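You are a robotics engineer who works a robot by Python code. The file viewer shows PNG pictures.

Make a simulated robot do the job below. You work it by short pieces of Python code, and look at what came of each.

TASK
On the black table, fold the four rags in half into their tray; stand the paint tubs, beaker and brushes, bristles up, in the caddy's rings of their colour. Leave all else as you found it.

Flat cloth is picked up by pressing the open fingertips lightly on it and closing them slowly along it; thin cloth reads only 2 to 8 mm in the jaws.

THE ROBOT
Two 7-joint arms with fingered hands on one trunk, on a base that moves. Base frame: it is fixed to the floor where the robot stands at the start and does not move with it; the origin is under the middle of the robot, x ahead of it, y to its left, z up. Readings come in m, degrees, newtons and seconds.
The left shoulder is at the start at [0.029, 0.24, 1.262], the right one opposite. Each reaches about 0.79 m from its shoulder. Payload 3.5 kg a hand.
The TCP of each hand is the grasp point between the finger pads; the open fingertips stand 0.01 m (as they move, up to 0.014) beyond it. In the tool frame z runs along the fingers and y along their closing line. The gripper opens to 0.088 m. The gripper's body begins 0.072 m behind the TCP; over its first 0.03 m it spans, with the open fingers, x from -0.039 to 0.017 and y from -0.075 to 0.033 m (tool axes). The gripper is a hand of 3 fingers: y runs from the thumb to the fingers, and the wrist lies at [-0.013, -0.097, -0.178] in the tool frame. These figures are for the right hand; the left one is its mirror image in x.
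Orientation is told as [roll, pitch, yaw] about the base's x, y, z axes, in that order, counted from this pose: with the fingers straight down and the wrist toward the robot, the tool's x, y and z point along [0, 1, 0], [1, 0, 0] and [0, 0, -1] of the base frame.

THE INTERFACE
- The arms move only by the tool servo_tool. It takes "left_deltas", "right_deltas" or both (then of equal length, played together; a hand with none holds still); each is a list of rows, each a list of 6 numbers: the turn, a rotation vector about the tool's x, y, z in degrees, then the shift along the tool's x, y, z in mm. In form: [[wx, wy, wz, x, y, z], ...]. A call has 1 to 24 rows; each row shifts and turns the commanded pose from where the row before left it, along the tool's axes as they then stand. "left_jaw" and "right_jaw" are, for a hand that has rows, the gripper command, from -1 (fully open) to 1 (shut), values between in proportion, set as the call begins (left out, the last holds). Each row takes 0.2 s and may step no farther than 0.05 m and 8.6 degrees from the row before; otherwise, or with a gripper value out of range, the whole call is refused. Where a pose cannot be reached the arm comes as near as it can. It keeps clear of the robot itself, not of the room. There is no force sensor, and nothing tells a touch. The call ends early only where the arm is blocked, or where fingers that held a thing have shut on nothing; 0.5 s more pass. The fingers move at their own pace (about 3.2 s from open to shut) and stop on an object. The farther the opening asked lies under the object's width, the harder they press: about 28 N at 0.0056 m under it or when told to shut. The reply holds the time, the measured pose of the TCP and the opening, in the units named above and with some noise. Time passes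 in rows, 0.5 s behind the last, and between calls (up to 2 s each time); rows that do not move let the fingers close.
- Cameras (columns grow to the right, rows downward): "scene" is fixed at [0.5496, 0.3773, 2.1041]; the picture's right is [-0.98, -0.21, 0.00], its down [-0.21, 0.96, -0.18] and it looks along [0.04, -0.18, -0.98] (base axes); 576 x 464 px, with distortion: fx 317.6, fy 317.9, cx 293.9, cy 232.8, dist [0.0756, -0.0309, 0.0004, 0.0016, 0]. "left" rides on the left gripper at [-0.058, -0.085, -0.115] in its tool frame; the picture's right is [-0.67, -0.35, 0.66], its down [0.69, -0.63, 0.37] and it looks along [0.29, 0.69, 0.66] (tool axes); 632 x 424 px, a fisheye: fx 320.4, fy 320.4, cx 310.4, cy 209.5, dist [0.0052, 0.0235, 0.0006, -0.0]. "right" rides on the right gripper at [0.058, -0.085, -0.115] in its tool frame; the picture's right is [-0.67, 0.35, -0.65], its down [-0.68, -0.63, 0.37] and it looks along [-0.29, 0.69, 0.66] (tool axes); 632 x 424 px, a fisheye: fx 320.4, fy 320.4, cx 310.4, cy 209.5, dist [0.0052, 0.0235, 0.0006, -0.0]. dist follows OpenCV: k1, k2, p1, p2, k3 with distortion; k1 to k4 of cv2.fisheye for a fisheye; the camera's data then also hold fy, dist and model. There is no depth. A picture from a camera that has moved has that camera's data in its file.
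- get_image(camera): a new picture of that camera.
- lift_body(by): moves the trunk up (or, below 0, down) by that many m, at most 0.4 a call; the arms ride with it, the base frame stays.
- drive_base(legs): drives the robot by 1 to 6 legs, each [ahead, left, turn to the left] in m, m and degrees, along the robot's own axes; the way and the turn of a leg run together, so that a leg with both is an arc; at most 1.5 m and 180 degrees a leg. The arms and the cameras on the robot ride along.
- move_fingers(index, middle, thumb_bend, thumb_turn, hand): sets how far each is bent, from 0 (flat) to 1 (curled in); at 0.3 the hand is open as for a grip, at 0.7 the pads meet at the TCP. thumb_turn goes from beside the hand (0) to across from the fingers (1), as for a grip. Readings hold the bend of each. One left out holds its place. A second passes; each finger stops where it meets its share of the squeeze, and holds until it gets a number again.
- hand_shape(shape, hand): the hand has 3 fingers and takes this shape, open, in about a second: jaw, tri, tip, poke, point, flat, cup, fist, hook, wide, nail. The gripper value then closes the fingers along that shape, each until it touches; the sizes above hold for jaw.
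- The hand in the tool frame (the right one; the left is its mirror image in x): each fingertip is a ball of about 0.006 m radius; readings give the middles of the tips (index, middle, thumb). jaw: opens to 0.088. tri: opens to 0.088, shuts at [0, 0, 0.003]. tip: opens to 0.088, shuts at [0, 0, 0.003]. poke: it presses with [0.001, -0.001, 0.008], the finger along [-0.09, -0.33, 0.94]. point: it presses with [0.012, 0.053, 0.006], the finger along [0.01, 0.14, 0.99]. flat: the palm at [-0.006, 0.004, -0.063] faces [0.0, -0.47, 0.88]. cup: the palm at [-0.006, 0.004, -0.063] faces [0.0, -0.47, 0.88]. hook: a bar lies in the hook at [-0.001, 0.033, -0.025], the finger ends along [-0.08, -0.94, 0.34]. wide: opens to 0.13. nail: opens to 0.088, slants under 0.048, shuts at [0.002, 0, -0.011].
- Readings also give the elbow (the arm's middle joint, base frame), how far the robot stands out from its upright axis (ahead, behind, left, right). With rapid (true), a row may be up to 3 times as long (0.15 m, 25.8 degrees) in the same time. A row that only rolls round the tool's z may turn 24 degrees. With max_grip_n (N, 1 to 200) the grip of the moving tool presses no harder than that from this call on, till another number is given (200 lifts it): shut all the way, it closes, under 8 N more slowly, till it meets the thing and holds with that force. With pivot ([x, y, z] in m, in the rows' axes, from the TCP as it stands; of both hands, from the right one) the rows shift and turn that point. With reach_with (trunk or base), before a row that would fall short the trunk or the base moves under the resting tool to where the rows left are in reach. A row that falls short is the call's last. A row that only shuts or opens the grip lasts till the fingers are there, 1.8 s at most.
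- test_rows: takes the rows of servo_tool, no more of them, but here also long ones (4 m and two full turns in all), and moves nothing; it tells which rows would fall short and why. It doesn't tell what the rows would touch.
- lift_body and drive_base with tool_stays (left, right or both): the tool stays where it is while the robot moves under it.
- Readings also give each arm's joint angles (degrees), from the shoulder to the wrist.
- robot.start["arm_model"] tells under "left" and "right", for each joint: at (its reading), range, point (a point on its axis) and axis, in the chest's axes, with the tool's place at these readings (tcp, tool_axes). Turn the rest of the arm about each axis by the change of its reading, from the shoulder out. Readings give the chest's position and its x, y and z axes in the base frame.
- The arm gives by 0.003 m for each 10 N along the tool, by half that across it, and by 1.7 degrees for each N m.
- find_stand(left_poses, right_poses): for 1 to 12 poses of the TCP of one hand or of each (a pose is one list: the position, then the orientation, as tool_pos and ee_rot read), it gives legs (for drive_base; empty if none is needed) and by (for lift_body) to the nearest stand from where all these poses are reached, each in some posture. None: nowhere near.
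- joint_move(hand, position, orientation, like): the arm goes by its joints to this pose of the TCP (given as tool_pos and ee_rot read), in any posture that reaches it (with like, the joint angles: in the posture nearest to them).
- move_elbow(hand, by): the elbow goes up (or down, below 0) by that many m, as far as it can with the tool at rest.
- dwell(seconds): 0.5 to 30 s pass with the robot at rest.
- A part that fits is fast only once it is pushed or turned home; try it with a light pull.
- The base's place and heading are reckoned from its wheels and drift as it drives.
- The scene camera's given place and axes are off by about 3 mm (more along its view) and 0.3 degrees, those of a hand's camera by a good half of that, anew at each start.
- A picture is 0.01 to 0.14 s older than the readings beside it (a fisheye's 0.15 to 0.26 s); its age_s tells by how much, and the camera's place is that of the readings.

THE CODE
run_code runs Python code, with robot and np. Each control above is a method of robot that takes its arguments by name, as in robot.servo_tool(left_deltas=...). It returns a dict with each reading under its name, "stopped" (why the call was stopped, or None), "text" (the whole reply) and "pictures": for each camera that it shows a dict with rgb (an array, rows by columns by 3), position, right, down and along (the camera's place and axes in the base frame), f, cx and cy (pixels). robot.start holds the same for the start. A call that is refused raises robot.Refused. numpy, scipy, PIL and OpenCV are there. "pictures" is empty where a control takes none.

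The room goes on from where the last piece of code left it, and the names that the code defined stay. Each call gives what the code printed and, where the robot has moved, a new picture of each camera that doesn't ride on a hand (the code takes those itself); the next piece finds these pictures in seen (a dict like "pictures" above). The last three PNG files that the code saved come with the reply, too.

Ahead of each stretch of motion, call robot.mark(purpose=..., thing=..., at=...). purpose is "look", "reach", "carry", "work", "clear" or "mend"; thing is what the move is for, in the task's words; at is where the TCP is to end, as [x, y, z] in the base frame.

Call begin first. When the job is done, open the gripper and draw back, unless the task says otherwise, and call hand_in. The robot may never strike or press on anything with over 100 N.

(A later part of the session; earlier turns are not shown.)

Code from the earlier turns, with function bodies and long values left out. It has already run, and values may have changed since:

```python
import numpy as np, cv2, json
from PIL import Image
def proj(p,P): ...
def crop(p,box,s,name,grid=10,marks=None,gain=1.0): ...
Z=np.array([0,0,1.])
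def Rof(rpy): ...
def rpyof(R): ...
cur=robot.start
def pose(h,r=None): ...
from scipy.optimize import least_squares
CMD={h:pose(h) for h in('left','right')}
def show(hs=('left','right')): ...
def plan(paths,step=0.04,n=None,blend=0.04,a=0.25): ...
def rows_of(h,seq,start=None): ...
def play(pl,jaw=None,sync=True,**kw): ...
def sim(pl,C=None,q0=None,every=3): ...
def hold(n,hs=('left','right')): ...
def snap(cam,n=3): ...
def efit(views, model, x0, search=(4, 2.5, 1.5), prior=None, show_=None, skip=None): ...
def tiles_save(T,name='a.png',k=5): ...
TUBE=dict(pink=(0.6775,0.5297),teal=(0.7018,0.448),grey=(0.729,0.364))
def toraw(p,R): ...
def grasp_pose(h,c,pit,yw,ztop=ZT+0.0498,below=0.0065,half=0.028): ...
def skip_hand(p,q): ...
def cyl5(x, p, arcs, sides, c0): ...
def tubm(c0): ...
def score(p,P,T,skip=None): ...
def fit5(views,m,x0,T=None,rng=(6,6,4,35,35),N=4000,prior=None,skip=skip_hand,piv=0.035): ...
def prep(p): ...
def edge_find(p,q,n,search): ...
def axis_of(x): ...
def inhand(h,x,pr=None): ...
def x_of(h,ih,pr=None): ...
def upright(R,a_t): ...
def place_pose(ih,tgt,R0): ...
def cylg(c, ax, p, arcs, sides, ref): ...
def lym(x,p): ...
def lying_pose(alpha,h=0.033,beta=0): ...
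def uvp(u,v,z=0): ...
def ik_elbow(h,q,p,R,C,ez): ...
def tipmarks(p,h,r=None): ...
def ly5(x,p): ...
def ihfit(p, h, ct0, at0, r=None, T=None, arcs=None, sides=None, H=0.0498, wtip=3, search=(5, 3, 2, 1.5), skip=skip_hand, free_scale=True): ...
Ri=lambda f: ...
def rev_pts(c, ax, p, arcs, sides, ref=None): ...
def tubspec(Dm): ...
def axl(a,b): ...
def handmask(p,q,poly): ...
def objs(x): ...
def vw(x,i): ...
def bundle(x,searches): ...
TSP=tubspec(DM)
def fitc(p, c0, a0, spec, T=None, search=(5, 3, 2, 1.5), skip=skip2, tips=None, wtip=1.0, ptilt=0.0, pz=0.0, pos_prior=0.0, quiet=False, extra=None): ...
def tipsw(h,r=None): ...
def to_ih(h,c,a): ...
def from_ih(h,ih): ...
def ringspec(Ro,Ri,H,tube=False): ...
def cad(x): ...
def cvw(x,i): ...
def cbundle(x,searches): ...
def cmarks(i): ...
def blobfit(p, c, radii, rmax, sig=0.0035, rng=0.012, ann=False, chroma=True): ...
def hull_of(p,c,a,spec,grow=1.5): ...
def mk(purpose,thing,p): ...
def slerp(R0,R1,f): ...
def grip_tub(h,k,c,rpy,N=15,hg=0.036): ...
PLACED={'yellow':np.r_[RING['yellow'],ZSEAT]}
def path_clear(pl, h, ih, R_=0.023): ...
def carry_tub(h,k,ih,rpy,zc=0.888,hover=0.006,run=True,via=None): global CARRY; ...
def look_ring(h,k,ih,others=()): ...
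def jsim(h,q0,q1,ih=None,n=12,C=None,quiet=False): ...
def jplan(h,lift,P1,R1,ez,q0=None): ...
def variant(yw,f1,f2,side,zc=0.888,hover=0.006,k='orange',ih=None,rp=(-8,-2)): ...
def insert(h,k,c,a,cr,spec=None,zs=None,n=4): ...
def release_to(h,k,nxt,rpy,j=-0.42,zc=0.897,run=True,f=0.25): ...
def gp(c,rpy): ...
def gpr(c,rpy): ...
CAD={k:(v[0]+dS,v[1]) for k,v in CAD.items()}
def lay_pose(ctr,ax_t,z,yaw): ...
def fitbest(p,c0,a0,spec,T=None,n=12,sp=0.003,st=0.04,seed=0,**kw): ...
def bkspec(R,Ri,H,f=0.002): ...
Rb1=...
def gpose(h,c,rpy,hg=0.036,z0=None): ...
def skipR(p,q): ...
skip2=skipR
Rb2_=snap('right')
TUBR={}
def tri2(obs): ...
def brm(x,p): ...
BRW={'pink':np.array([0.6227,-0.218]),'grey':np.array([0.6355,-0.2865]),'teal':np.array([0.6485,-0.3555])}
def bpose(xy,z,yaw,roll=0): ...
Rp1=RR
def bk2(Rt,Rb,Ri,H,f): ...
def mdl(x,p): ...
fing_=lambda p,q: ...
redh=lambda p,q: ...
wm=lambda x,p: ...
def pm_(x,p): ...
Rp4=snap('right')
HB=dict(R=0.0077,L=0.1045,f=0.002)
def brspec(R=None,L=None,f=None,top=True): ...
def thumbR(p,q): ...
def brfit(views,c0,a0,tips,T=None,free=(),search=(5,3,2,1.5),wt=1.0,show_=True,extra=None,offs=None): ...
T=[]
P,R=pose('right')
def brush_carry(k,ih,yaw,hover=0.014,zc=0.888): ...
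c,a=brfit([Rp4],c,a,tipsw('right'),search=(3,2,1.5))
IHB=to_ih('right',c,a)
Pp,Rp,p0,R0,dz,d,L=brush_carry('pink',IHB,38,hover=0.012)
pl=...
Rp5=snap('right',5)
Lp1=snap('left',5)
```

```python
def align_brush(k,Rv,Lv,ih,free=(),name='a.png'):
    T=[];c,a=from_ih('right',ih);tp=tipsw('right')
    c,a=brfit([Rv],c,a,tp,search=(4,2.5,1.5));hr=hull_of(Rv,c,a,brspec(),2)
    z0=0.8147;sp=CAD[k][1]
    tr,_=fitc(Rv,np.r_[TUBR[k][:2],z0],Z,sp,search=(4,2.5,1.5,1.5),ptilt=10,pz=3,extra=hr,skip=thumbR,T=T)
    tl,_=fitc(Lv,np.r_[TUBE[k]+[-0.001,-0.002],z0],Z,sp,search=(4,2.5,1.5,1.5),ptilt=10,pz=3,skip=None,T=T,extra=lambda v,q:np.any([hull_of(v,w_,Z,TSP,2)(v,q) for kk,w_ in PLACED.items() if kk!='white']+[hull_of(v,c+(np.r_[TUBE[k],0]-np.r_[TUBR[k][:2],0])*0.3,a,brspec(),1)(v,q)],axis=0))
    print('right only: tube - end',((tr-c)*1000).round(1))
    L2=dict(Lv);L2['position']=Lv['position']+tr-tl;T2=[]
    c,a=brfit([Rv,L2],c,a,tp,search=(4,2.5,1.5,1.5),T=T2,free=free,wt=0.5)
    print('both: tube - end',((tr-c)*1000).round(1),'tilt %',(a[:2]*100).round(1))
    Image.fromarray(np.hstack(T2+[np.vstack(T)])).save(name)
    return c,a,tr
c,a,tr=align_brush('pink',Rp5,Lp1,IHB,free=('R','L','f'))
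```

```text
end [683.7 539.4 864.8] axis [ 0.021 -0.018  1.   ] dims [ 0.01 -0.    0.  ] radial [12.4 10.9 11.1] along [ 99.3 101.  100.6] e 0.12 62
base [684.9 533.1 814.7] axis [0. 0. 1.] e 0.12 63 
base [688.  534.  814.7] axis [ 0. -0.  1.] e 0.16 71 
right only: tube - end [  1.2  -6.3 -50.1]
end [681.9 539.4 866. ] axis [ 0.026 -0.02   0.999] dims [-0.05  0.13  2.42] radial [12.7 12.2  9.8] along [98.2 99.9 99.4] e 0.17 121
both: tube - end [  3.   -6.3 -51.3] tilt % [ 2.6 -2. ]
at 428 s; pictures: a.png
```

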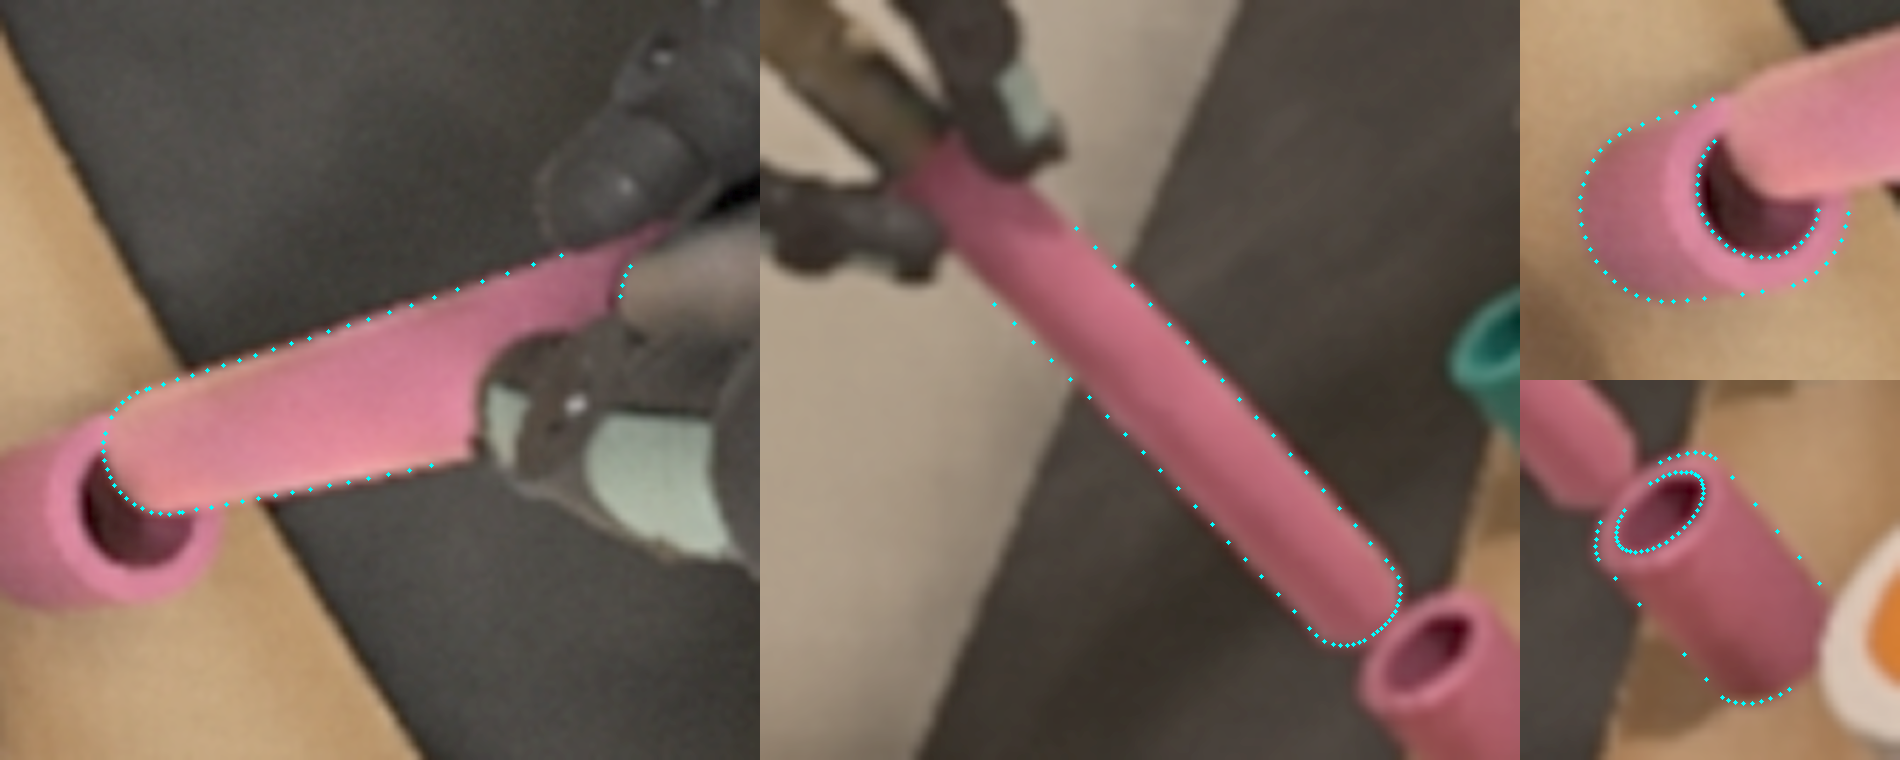

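```python
HB['f']=0.004;TUBR['pink']=tr
def to_rim(c,a,tr,gap=0.002):
    CMD['right']=pose('right');ih=to_ih('right',c,a);Pp,Rp=place_pose(ih,np.r_[tr[:2],0.851+gap],CMD['right'][1]);p0,R0=CMD['right']
    play({'right':[(np.r_[p0[:2]+(Pp-p0)[:2]*f,p0[2]+(Pp-p0)[2]*fz],slerp(R0,Rp,f)) for f,fz in((0.5,0.3),(0.9,0.75),(1,1))]});return ih
IHB=to_rim(c,a,tr);show(['right'])
Rp6=snap('right',5);Lp2=snap('left',5)
c,a,tr=align_brush('pink',Rp6,Lp2,IHB)
Image.fromarray(np.hstack([crop(Lp2,(365,70,435,140),10,None,gain=1.5,grid=0),crop(Rp6,(170,260,250,340),8.75,None,gain=1.4,grid=0)])).save('b.png')
```

```text
right meas-cmd mm [-1.0284 -4.0438 -0.4625] deg [-0.1  0.  -0.1]
right [0.683, 0.5328, 0.9545] [-2.4, 0.8, 38.04] gap 0.0087 elb [0.461, 0.22, 1.127] q [110.7, 22.8, -81.5, 40.6, 100.4, -70.6, 50.8]
t 429.5 base [0.0085, 0.237, np.float64(24.14)] chest [0.053, 0.2582, 1.0756] pitch 13.6 [-0.158, 0.296] [0.78, 0.25, 0.5, 0.3]
end [684.7 529.3 851.3] axis [ 0.004 -0.     1.   ] dims [ 0.  0. -0.] radial [12.3 10.9 11.1] along [ 99.4 101.2 100.6] e 0.16 63
base [684.6 533.  814.7] axis [-0.  0.  1.] e 0.17 55 
base [687.8 534.2 814.7] axis [-0. -0.  1.] e 0.17 48 
right only: tube - end [ -0.1   3.7 -36.6]
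end [684.6 529.4 851.6] axis [ 0.001 -0.002  1.   ] dims [ 0.  0. -0.] radial [12.5 11.3 10.7] along [ 99.  100.8 100.3] e 0.15 120
both: tube - end [  0.1   3.6 -36.9] tilt % [ 0.1 -0.2]
at 429 s; pictures: scene, a.png, b.png
```

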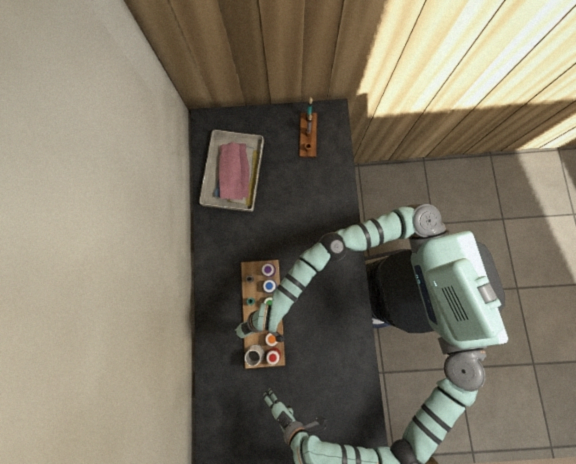

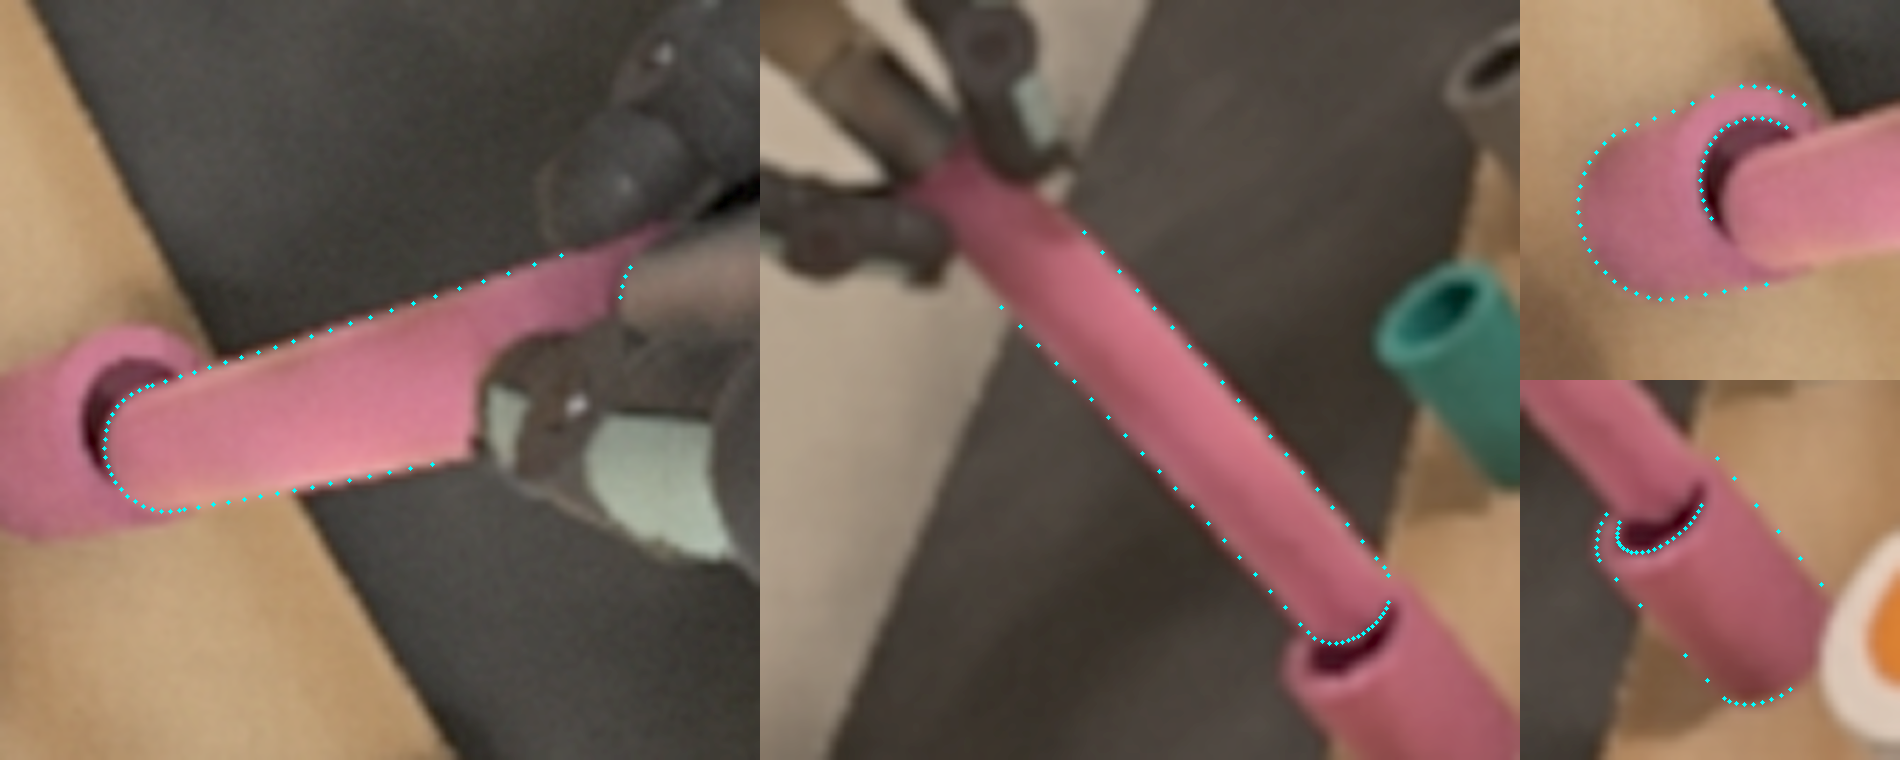

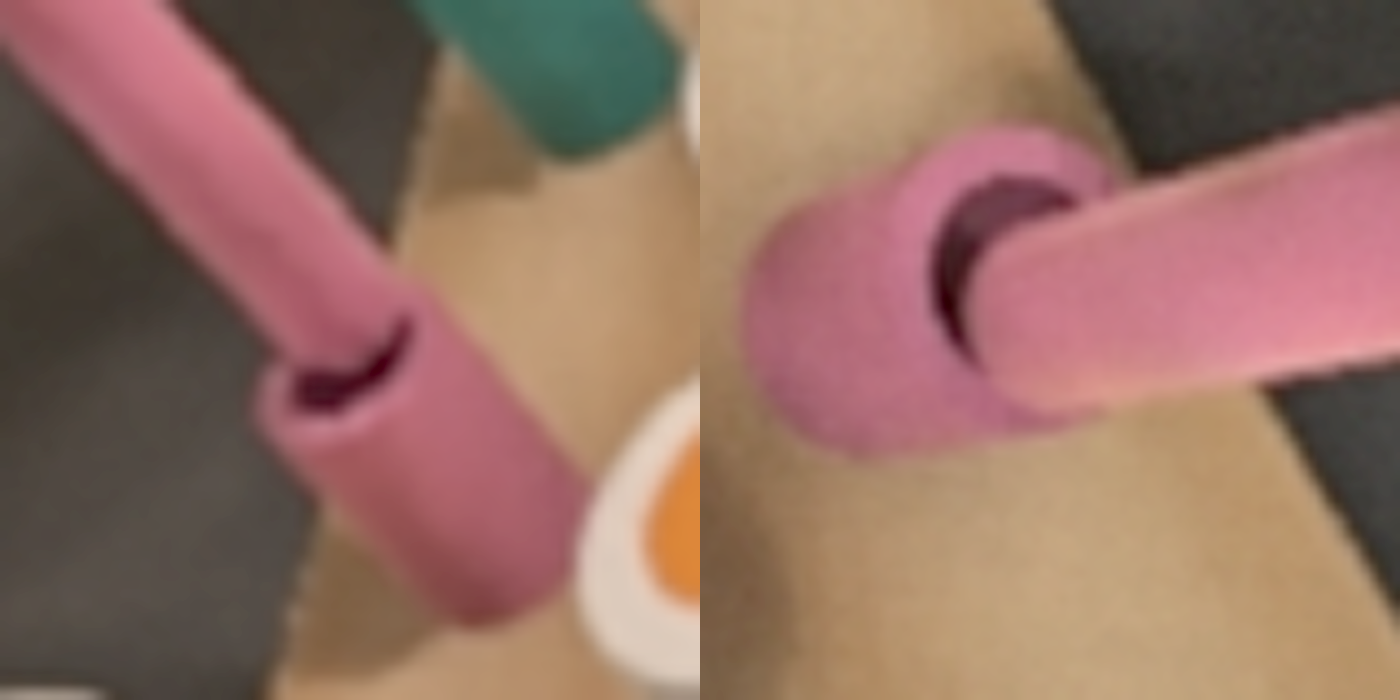

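```python
IHB=to_ih('right',c,a);P,R=CMD['right'];d=np.r_[(tr-c)[:2],0]
play({'right':[(P+d,R),(P+d-Z*0.001,R),(P+d-Z*0.007,R)]});show(['right'])
Rp7=snap('right',3);Lp3=snap('left',3)
def inhand_check(Rv,ih):
    c,a=from_ih('right',ih);c2,a2=brfit([Rv],c,a,tipsw('right'),search=(3,2,1.5),extra=lambda v,q,P_:P_[:,2]<0.856);print('end shift in hand',((to_ih('right',c2,a2)[0]-ih[0])*1000).round(1));return c2,a2
c2,a2=inhand_check(Rp7,IHB);print('tube - end',((tr-c2)*1000).round(1))
Image.fromarray(np.hstack([crop(Lp3,(365,70,435,140),10,None,gain=1.5,grid=0),crop(Rp7,(170,240,330,340),7,None,gain=1.4,grid=0)])).save('b.png')
```

```text
right meas-cmd mm [-0.8836 -3.9808 -0.5625] deg [-0.   0.1 -0.1]
right [0.6832, 0.5365, 0.9474] [-2.3, 0.8, 38.04] gap 0.0087 elb [0.459, 0.225, 1.122] q [110.1, 21.6, -81.4, 38.9, 100.0, -69.9, 50.1]
t 430.5 base [0.0085, 0.237, np.float64(24.14)] chest [0.053, 0.2585, 1.0756] pitch 13.6 [-0.158, 0.296] [0.78, 0.25, 0.5, 0.3]
end [683.8 533.  844. ] axis [ 0.016 -0.     1.   ] dims [ 0. -0.  0.] radial [12.3 10.9 11.2] along [ 99.6 101.5 100.7] e 0.15 37
end shift in hand [ 0.4 -0.9  0.5]
tube - end [  0.9   0.  -29.3]
at 430 s; pictures: scene, b.png
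```

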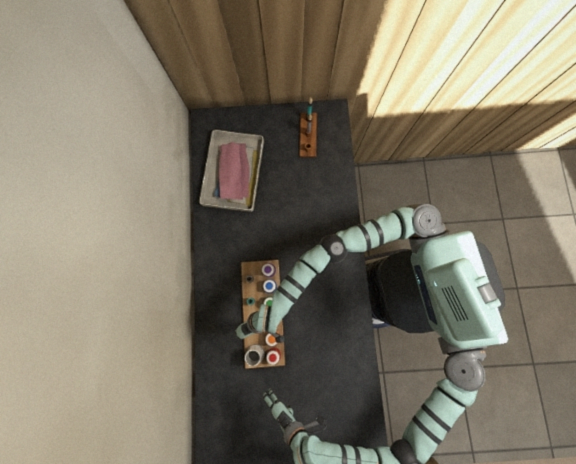

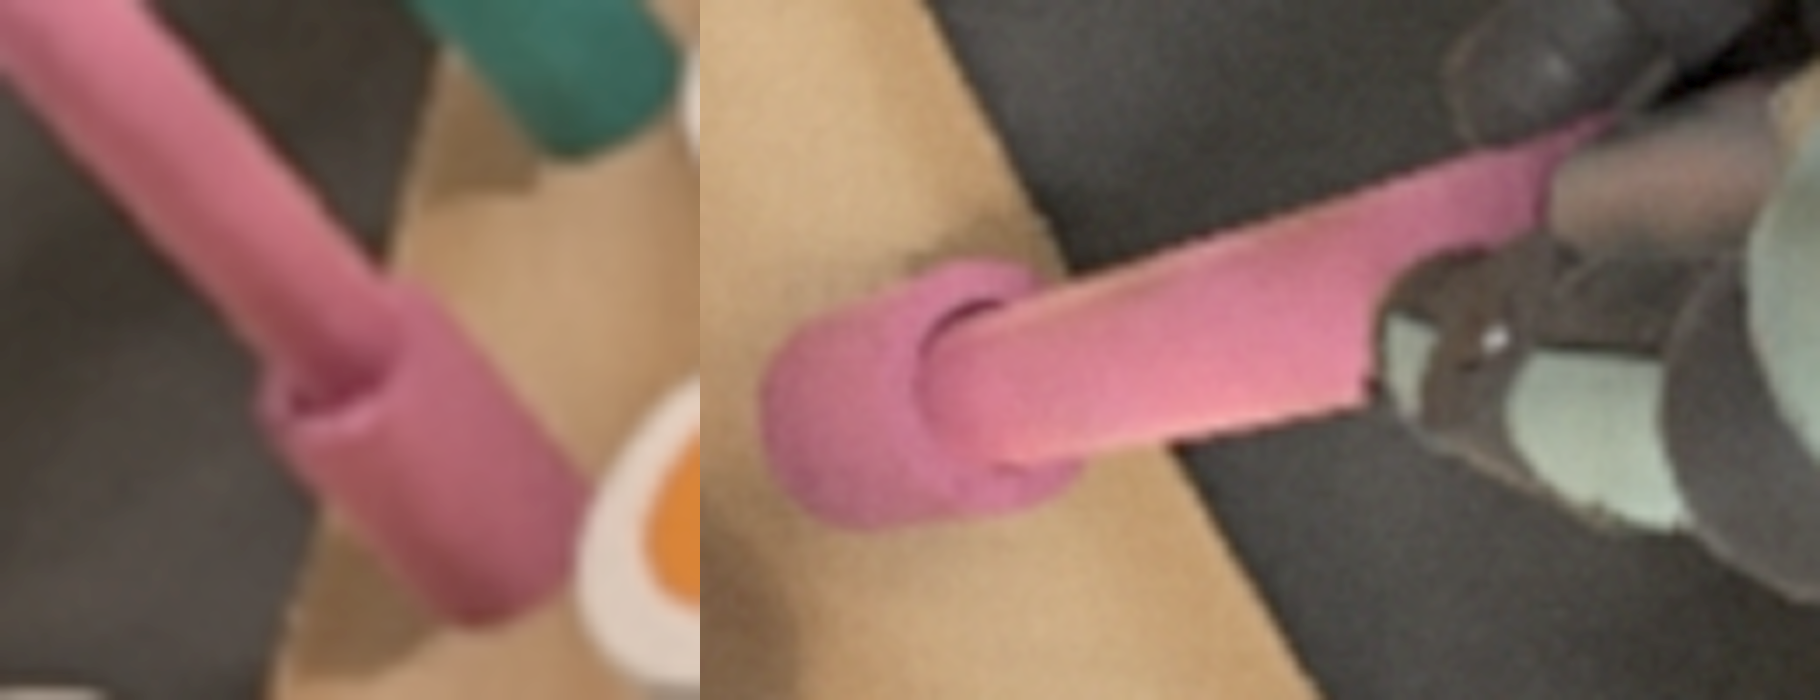

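```python
P,R=CMD['right'];d=np.array([0.0003,0.0003,0])
play({'right':[(P+d-Z*0.029*f,R) for f in (0.25,0.6,0.87,1)]});show(['right'])
Rp8=snap('right',3);Lp4=snap('left',3)
c2,a2=inhand_check(Rp8,IHB)
Image.fromarray(np.hstack([crop(Lp4,(310,0,450,140),5,None,gain=1.5,grid=0),crop(Rp8,(170,240,330,340),7,None,gain=1.4,grid=0)])).save('b.png')
```

```text
right meas-cmd mm [-0.2836 -3.6808 -0.3625] deg [-0.2  0.1 -0.1]
right [0.6841, 0.5371, 0.9186] [-2.4, 0.9, 38.04] gap 0.0087 elb [0.459, 0.226, 1.112] q [108.6, 20.8, -85.5, 38.9, 100.1, -65.4, 49.9]
t 431.6 base [0.0085, 0.237, np.float64(24.14)] chest [0.0528, 0.2584, 1.076] pitch 13.6 [-0.158, 0.296] [0.78, 0.25, 0.5, 0.3]
end [683.  533.5 815.1] axis [0.032 0.001 0.999] dims [-0. -0.  0.] radial [12.2 10.9 11.2] along [ 99.7 101.8 100.6] e 0.10 23
end shift in hand [ 1.6 -2.   0.6]
at 432 s; pictures: scene, b.png
```

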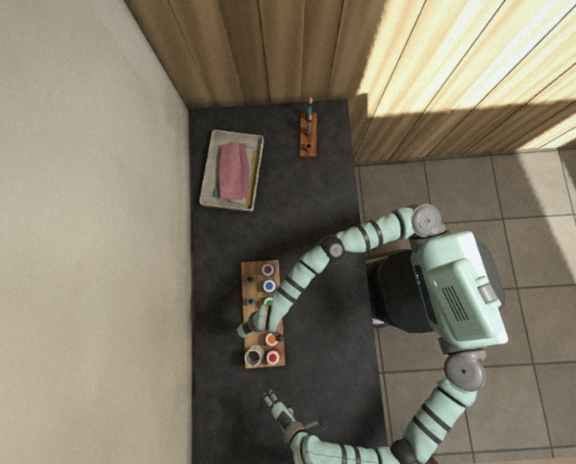

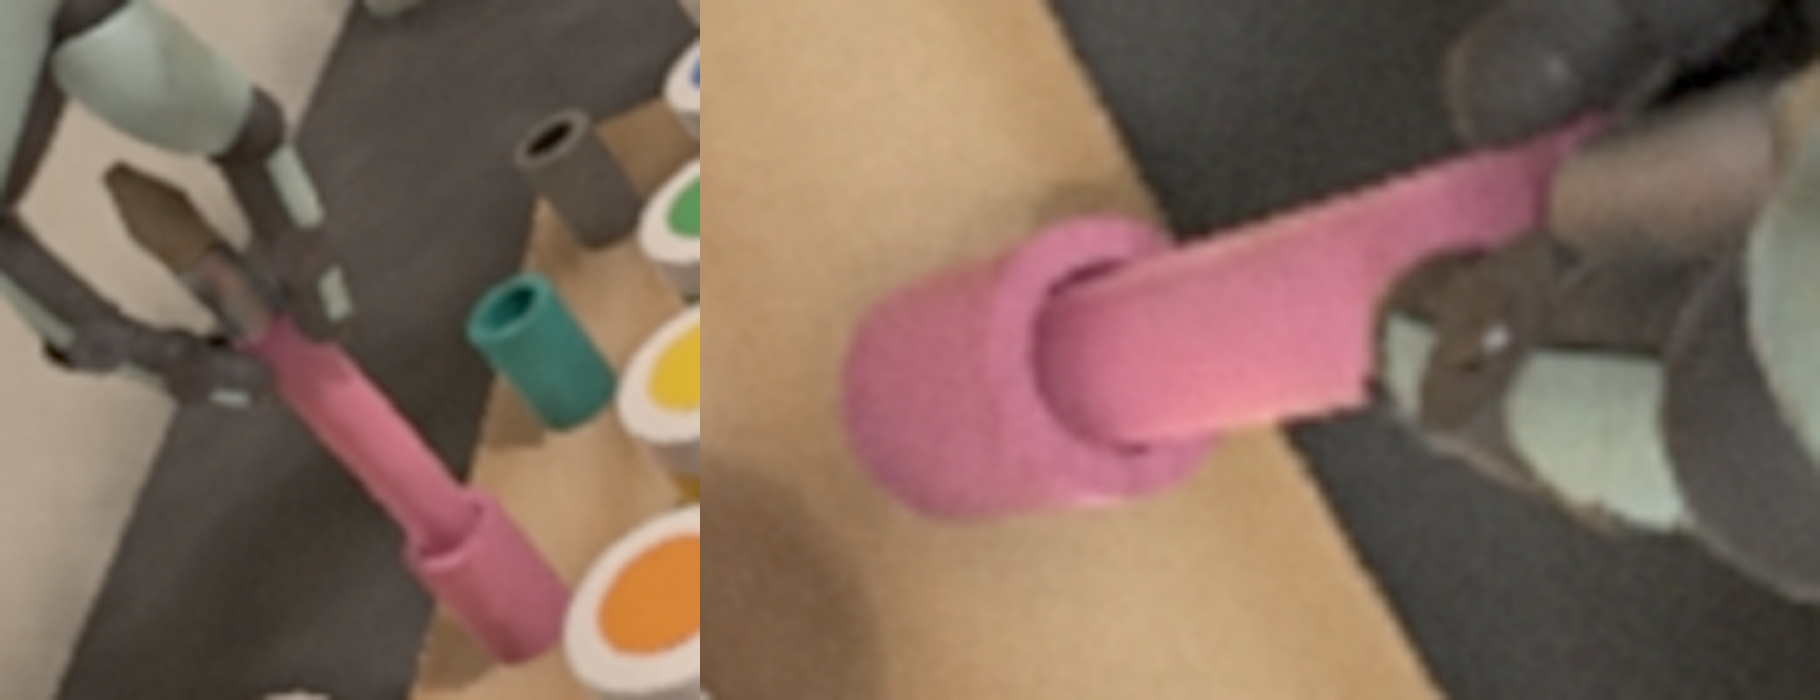

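```python
CMD['right']=(CMD['right'][0]+np.array([0,-0.0032,0]),CMD['right'][1])
BRW['grey']=np.array([0.6325,-0.2845]);BRW['teal']=np.array([0.6455,-0.3525])
def brush_next(k,nxt,yaw):
    P,R=CMD['right'];up=P+Z*0.068
    mk('clear',k+' brush',up);play(hold(1,('right',)),jaw=0.02);print('gap',cur['right_finger_gap'])
    g,Rg=bpose(BRW[nxt],0.9155,yaw);hv=g+Z*0.069;d=hv-up;d[2]=0;d/=np.linalg.norm(d)
    pl=plan({'right':[(up,R),(up+d*0.06+Z*0.008,slerp(R,Rg,0.08)),(hv-d*0.08+Z*0.008,Rg),(hv,Rg)]},step=0.046,blend=0.012);print(len(pl['right']),[p.round(3) for p,_ in pl['right'][:5]])
    mk('reach',nxt+' brush',g);play(pl,jaw=0.1);show(['right'])
    return snap('right'),snap('left')
Rg1,Lp5=brush_next('pink','grey',-25)
Image.fromarray(np.hstack([crop(Lp5,(280,0,560,280),2.5,None,gain=1.5,grid=0),crop(Rg1,(100,230,340,370),5,None,gain=1.5,grid=20)])).save('a.png')
```

```text
right meas-cmd mm [-0.1836 -0.4808 -0.3625] deg [-0.1  0.  -0.1]
gap 0.0421
24 [array([0.684, 0.538, 0.93 ]), array([0.684, 0.538, 0.948]), array([0.684, 0.538, 0.973]), array([0.683, 0.518, 0.99 ]), array([0.681, 0.478, 0.995])]
right meas-cmd mm [-2.1339 -0.3595  0.8   ] deg [ 0.   0.  -0.1]
right [0.631, -0.2835, 0.9883] [0.0, 0.0, -25.06] gap 0.0394 elb [0.248, -0.224, 1.149] q [114.1, 131.7, -104.2, 85.3, 103.2, -69.8, 48.1]
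t 439.5 base [0.0085, 0.237, np.float64(24.14)] chest [0.0518, 0.2556, 1.0764] pitch 13.4 [-0.158, 0.296] [0.72, 0.25, 0.5, 0.78]
at 440 s; pictures: scene, a.png
```

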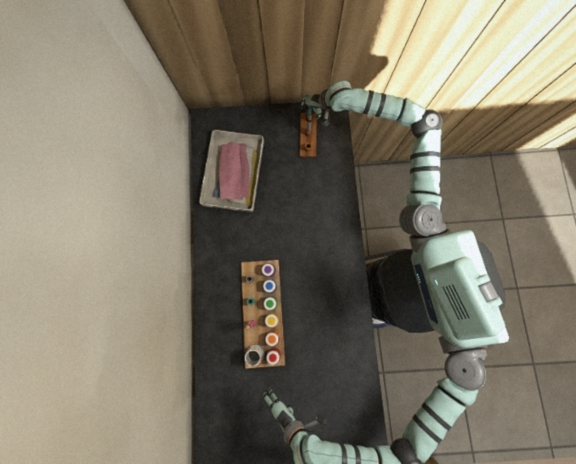

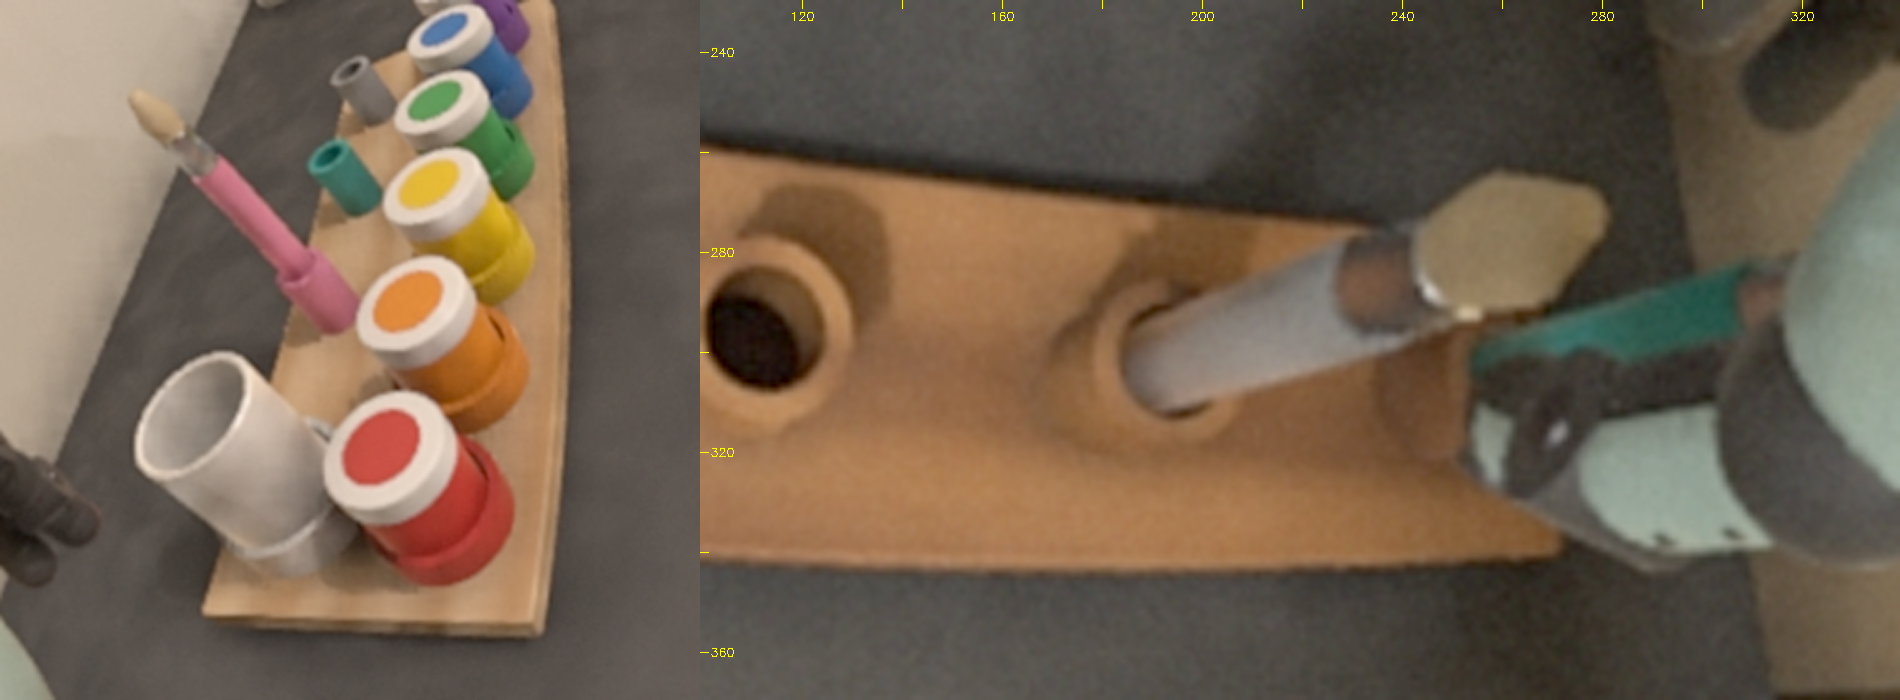

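```python
def fit_standing(k,views,T):
    def m(x,p):
        a=np.r_[x[2:4]/100,1];a/=np.linalg.norm(a);c=np.r_[x[:2]/1000,0.9155]
        return rev_pts(c,a,p,[(0.0063,x[4]/1000,0,1,'near',70)],[(x[5]/1000,-0.055,x[5]/1000,0.003,18)])
    best=None
    for d in ([0,0],[2,0],[-2,0],[0,2],[0,-2]):
        x,e,n=efit(views,m,np.r_[BRW[k]*1000+d,0,0,6,8.2],search=(5,3,2,1.5),prior=np.array([0.02,0.02,0.2,0.2,0.3,2]),skip=lambda p,q:skip2(p,q)&(p is views[-1]))
        if best is None or n/(e+0.15)>best[2]/(best[1]+0.15): best=(x,e,n)
    x,e,n=efit(views,m,best[0],search=(1.5,),prior=np.array([0.02,0.02,0.2,0.2,0.3,2]),skip=lambda p,q:skip2(p,q)&(p is views[-1]),show_=T);print(k,x.round(1),round(e,2),n);return x
T=[];xg=fit_standing('grey',[Rb1,Rb2_,Rg1],T);xq=fit_standing('pink',[Rb1,Rb2_,Rp1],T);tiles_save(T,'b.png')
def brush_grip(k,xy,yaw):
    g,Rg=bpose(xy,0.9155,yaw);mk('reach',k+' brush',g);P,R=CMD['right']
    play({'right':[(np.r_[g[:2],P[2]+(g[2]-P[2])*f],Rg) for f in (0.1,0.32,0.58,0.8,0.94,1)]},jaw=0.25)
    play(hold(1,('right',)),jaw=1,max_grip_n=10);show(['right']);print(cur['right_fingertips'])
    p=snap('right');crop(p,(160,200,380,360),5,'a.png',gain=1.6,grid=20,marks=tipmarks(p,'right'));return p
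if np.linalg.norm(xg[:2]-BRW['grey']*1000)<5: Rg2=brush_grip('grey',xg[:2]/1000,-25)
```

```text
grey [ 633.2 -284.8    4.7   -5.5    5.2    7.8] 0.3 149
pink [ 619.5 -216.2    0.3   -0.2    7.5    7.9] 0.18 113
right meas-cmd mm [-1.8179 -0.2218  0.7   ] deg [ 0.   0.  -0.1]
right meas-cmd mm [-1.6179 -0.5218  0.8   ] deg [ 0.   0.  -0.1]
right [0.6322, -0.284, 0.9193] [0.0, 0.0, -25.06] gap 0.0088 elb [0.253, -0.224, 1.145] q [113.9, 130.7, -117.0, 87.0, 96.6, -54.7, 48.6]
t 443.0 base [0.0085, 0.237, np.float64(24.14)] chest [0.0516, 0.2554, 1.0769] pitch 13.4 [-0.158, 0.296] [0.72, 0.25, 0.5, 0.78]
[[0.0056, 0.0098, 0.0035], [-0.0102, 0.0098, 0.0039], [0.0012, -0.0109, 0.0019]]
at 443 s; pictures: scene, b.png, a.png
```

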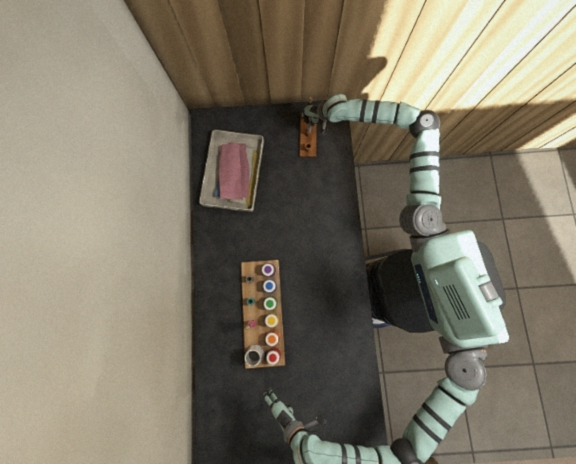

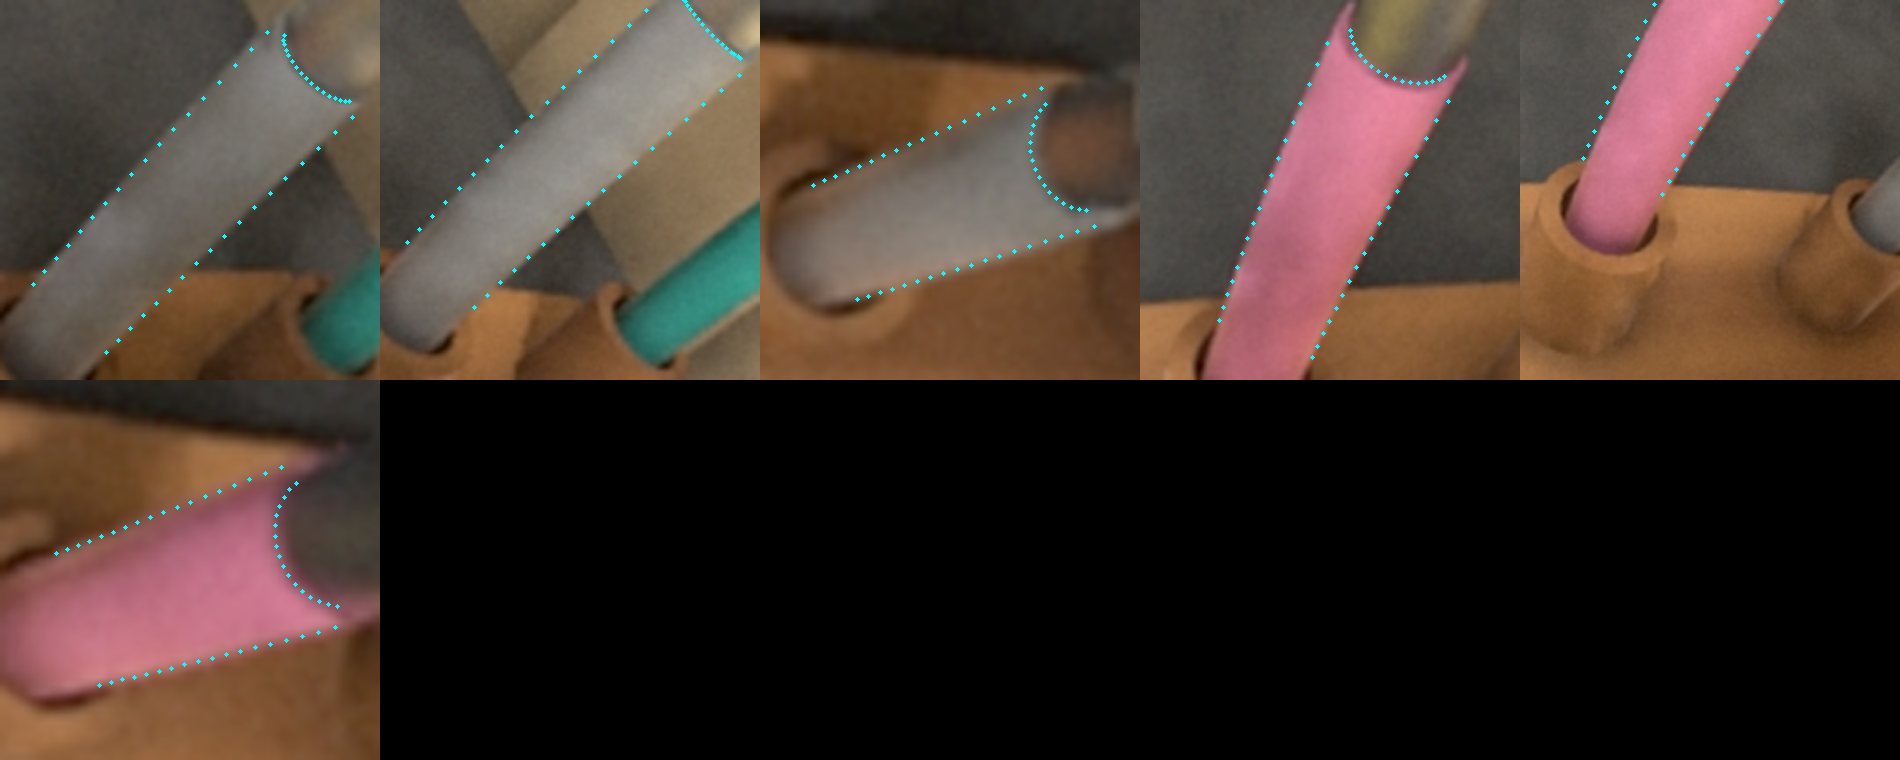

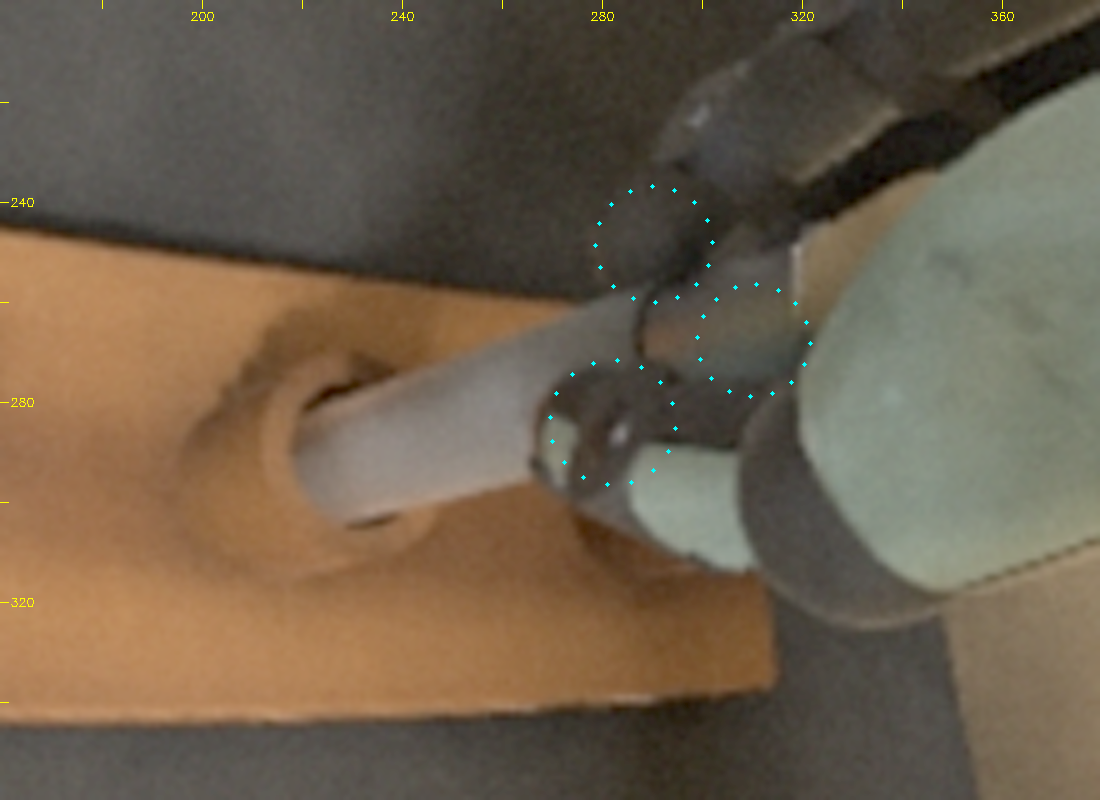

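```python
def brush_carry2(k,yaw,ih,hover=0.012,run=True,via=None):
    p0,R0=CMD['right'];Pp,Rp=place_pose(ih,np.r_[TUBR[k][:2],0.851+hover],Rof([0,0,yaw]));dz=-(R0@ih[0])[2];zc=0.886+dz
    v=via if via is not None else Pp;d=v-p0;d[2]=0;d/=np.linalg.norm(d);d2=Pp-(via if via is not None else p0);d2[2]=0;d2/=np.linalg.norm(d2)
    w=[(p0+Z*0.058,R0),(np.r_[(p0+d*0.08)[:2],zc],slerp(R0,Rp,0.1))]+([(np.r_[via[:2],zc],slerp(R0,Rp,0.8))] if via is not None else [])+[(np.r_[(Pp-d2*0.05)[:2],zc],Rp),(Pp,Rp)]
    pl=plan({'right':w},step=0.044,blend=0.012,a=0.3);print(len(pl['right']),path_clear(pl,'right',ih,0.008),[p.round(3) for p,_ in pl['right'][:6]])
    if run:
        mk('carry',k+' brush',Pp-Z*(0.036+hover));play(pl);show(['right']);print(cur['right_fingertips'])
        return snap('right',5),snap('left',5)
    return pl
IH0=(np.array([-0.0015,0.0005,0.1045]),np.array([0,0,-1.0]));CARRY='grey'
TUBR['grey']=CAD['grey'][0]+np.array([-0.0022,-0.002,0.001])
Rg3,Lg9=brush_carry2('grey',22,IH0)
Image.fromarray(np.hstack([crop(Lg9,(360,0,460,70),12,None,gain=1.5,grid=20),crop(Rg3,(160,220,330,360),6,None,gain=1.4,grid=20)])).save('b.png')
c,a,tr=align_brush('grey',Rg3,Lg9,IH0)
```

```text
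22 0.012 [array([ 0.634, -0.283,  0.928]), array([ 0.634, -0.283,  0.944]), array([ 0.634, -0.283,  0.966]), array([ 0.637, -0.266,  0.98 ]), array([ 0.642, -0.231,  0.986]), array([ 0.648, -0.191,  0.99 ])]
STOPPED stopped in row 12 (right hand): the held thing left the tool; the commanded pose is now the measured one
t: 445.9
left_tool_pos: [0.5298, 0.7227, 0.9607]
left_ee_rot: [0.2, -10.0, -26.7]
left_finger_gap: 0.0739
left_shape: jaw
left_bend: [0.37, 0.36, 0.37, 0.98]
left_fingertips: [[-0.0047, 0.0422, 0.0036], [0.0088, 0.0434, 0.0039], [-0.0003, -0.0433, 0.0033]]
left_joint angles: [78.3, 61.3, -43.8, 71.8, 120.5, -72.1, -8.9]
left_elbow: [0.139, 0.765, 1.059]
right_tool_pos: [0.6726, 0.0281, 0.9913]
right_ee_rot: [-0.3, -0.1, -2.1]
right_finger_gap: 0.0
right_shape: jaw
right_bend: [0.7, 0.71, 0.7, 1.0]
right_fingertips: [[0.005, 0.0053, 0.0036], [-0.0093, 0.0018, 0.0028], [0.0005, -0.0023, 0.0026]]
right [0.6807, 0.0372, 0.9913] [-0.3, -0.1, -1.36] gap 0.0 elb [0.368, -0.168, 1.179] q [111.9, 106.0, -95.4, 108.7, 97.2, -75.7, 78.6]
t 445.9 base [0.0085, 0.237, np.float64(24.14)] chest [0.0517, 0.2559, 1.0773] pitch 13.4 [-0.159, 0.295] [0.72, 0.25, 0.5, 0.59]
[[0.005, 0.0053, 0.0036], [-0.0093, 0.0018, 0.0028], [0.0005, -0.0023, 0.0026]]
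end [678.9  33.2 883.5] axis [0.058 0.013 0.998] dims [-0. -0.  0.] radial [7.6 7.3 7.3] along [104.5 105.  105. ] e 0.18 13
base [733.  373.3 814.7] axis [-0.  0.  1.] e 0.21 10 
base [737.2 367.9 814.7] axis [-0. -0.  1.] e 0.21 81 
right only: tube - end [ 54.1 340.2 -68.8]
end [678.7  32.6 883.2] axis [0.058 0.018 0.998] dims [-0. -0.  0.] radial [7.7 7.1 7.2] along [104.9 105.2 105.3] e 0.17 13
both: tube - end [ 54.2 340.7 -68.5] tilt % [5.8 1.8]
at 446 s; pictures: scene, a.png
```

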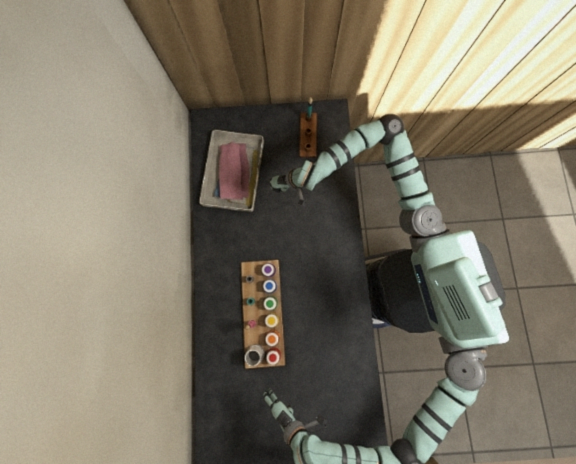

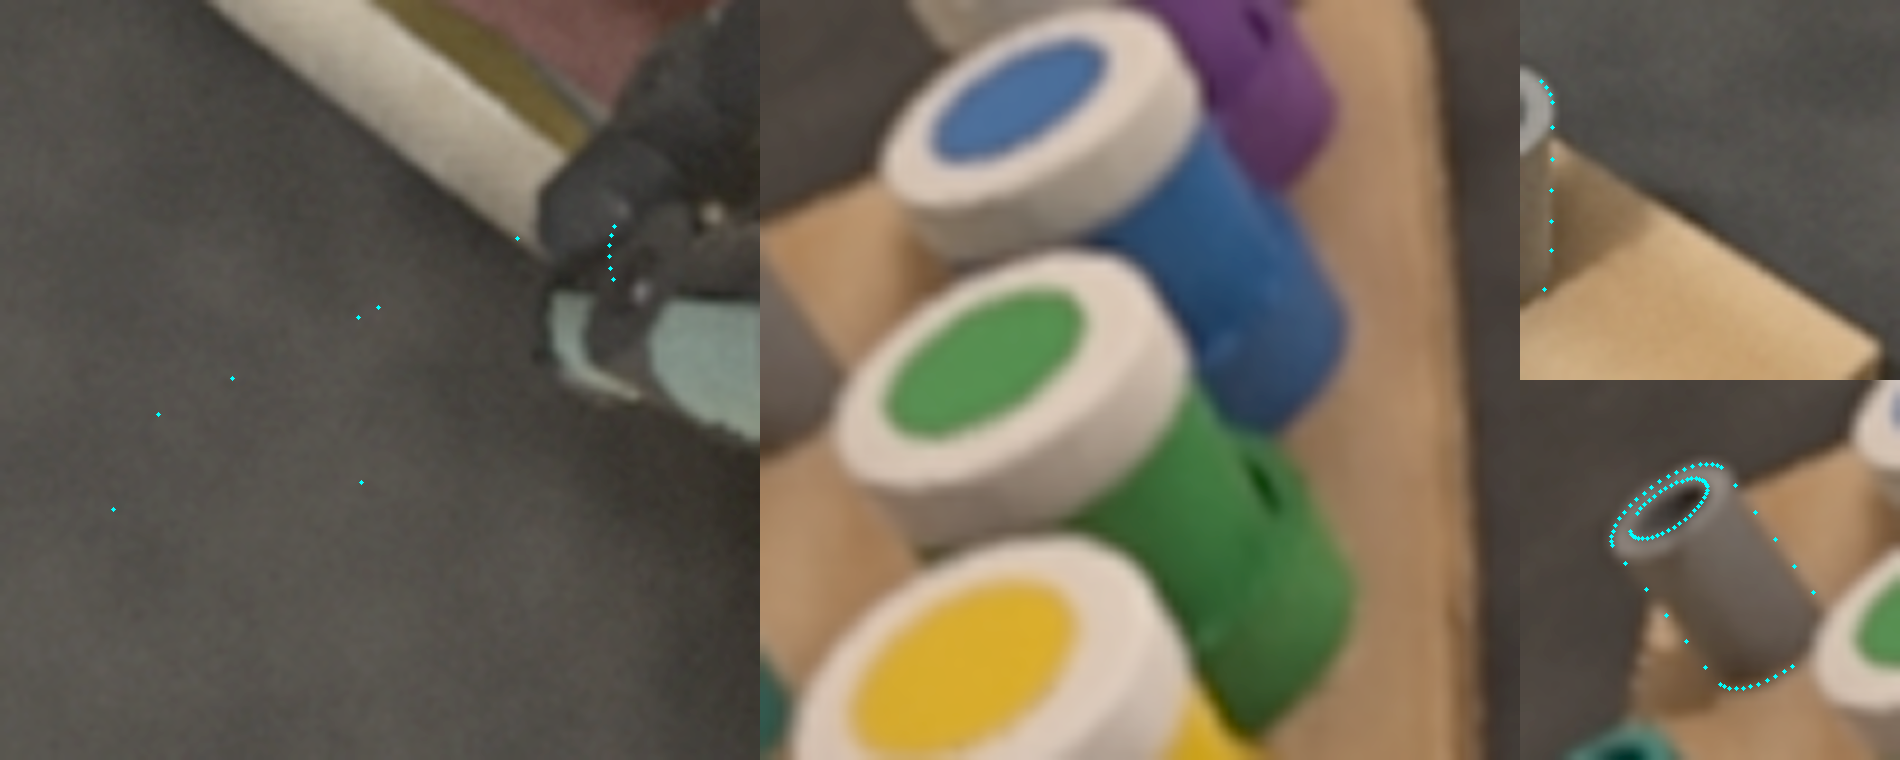

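```python
S=snap('scene',8);Rg4=snap('right',4)
crop(S,(180,80,420,300),5,'a.png',gain=1.7,grid=20)
Image.fromarray(np.hstack([crop(Rg4,(0,0,632,424),1.5,None,gain=1.6,grid=0),crop(Lg9,(0,0,632,424),1.5,None,gain=1.5,grid=0)])).save('b.png')
print(cur['text'][-300:])
```

```text
ing: [0.003, 0.2366, 23.4]
stands out: [0.72, 0.25, 0.5, 0.59]
chest position: [0.0465, 0.2549, 1.0773]
chest axes: [[0.8921, 0.3881, -0.2315], [-0.3988, 0.917, 0.0006], [0.2126, 0.0918, 0.9728]]
stopped in row 12 (right hand): the held thing left the tool; the commanded pose is now the measured one
at 446 s; pictures: a.png, b.png
```

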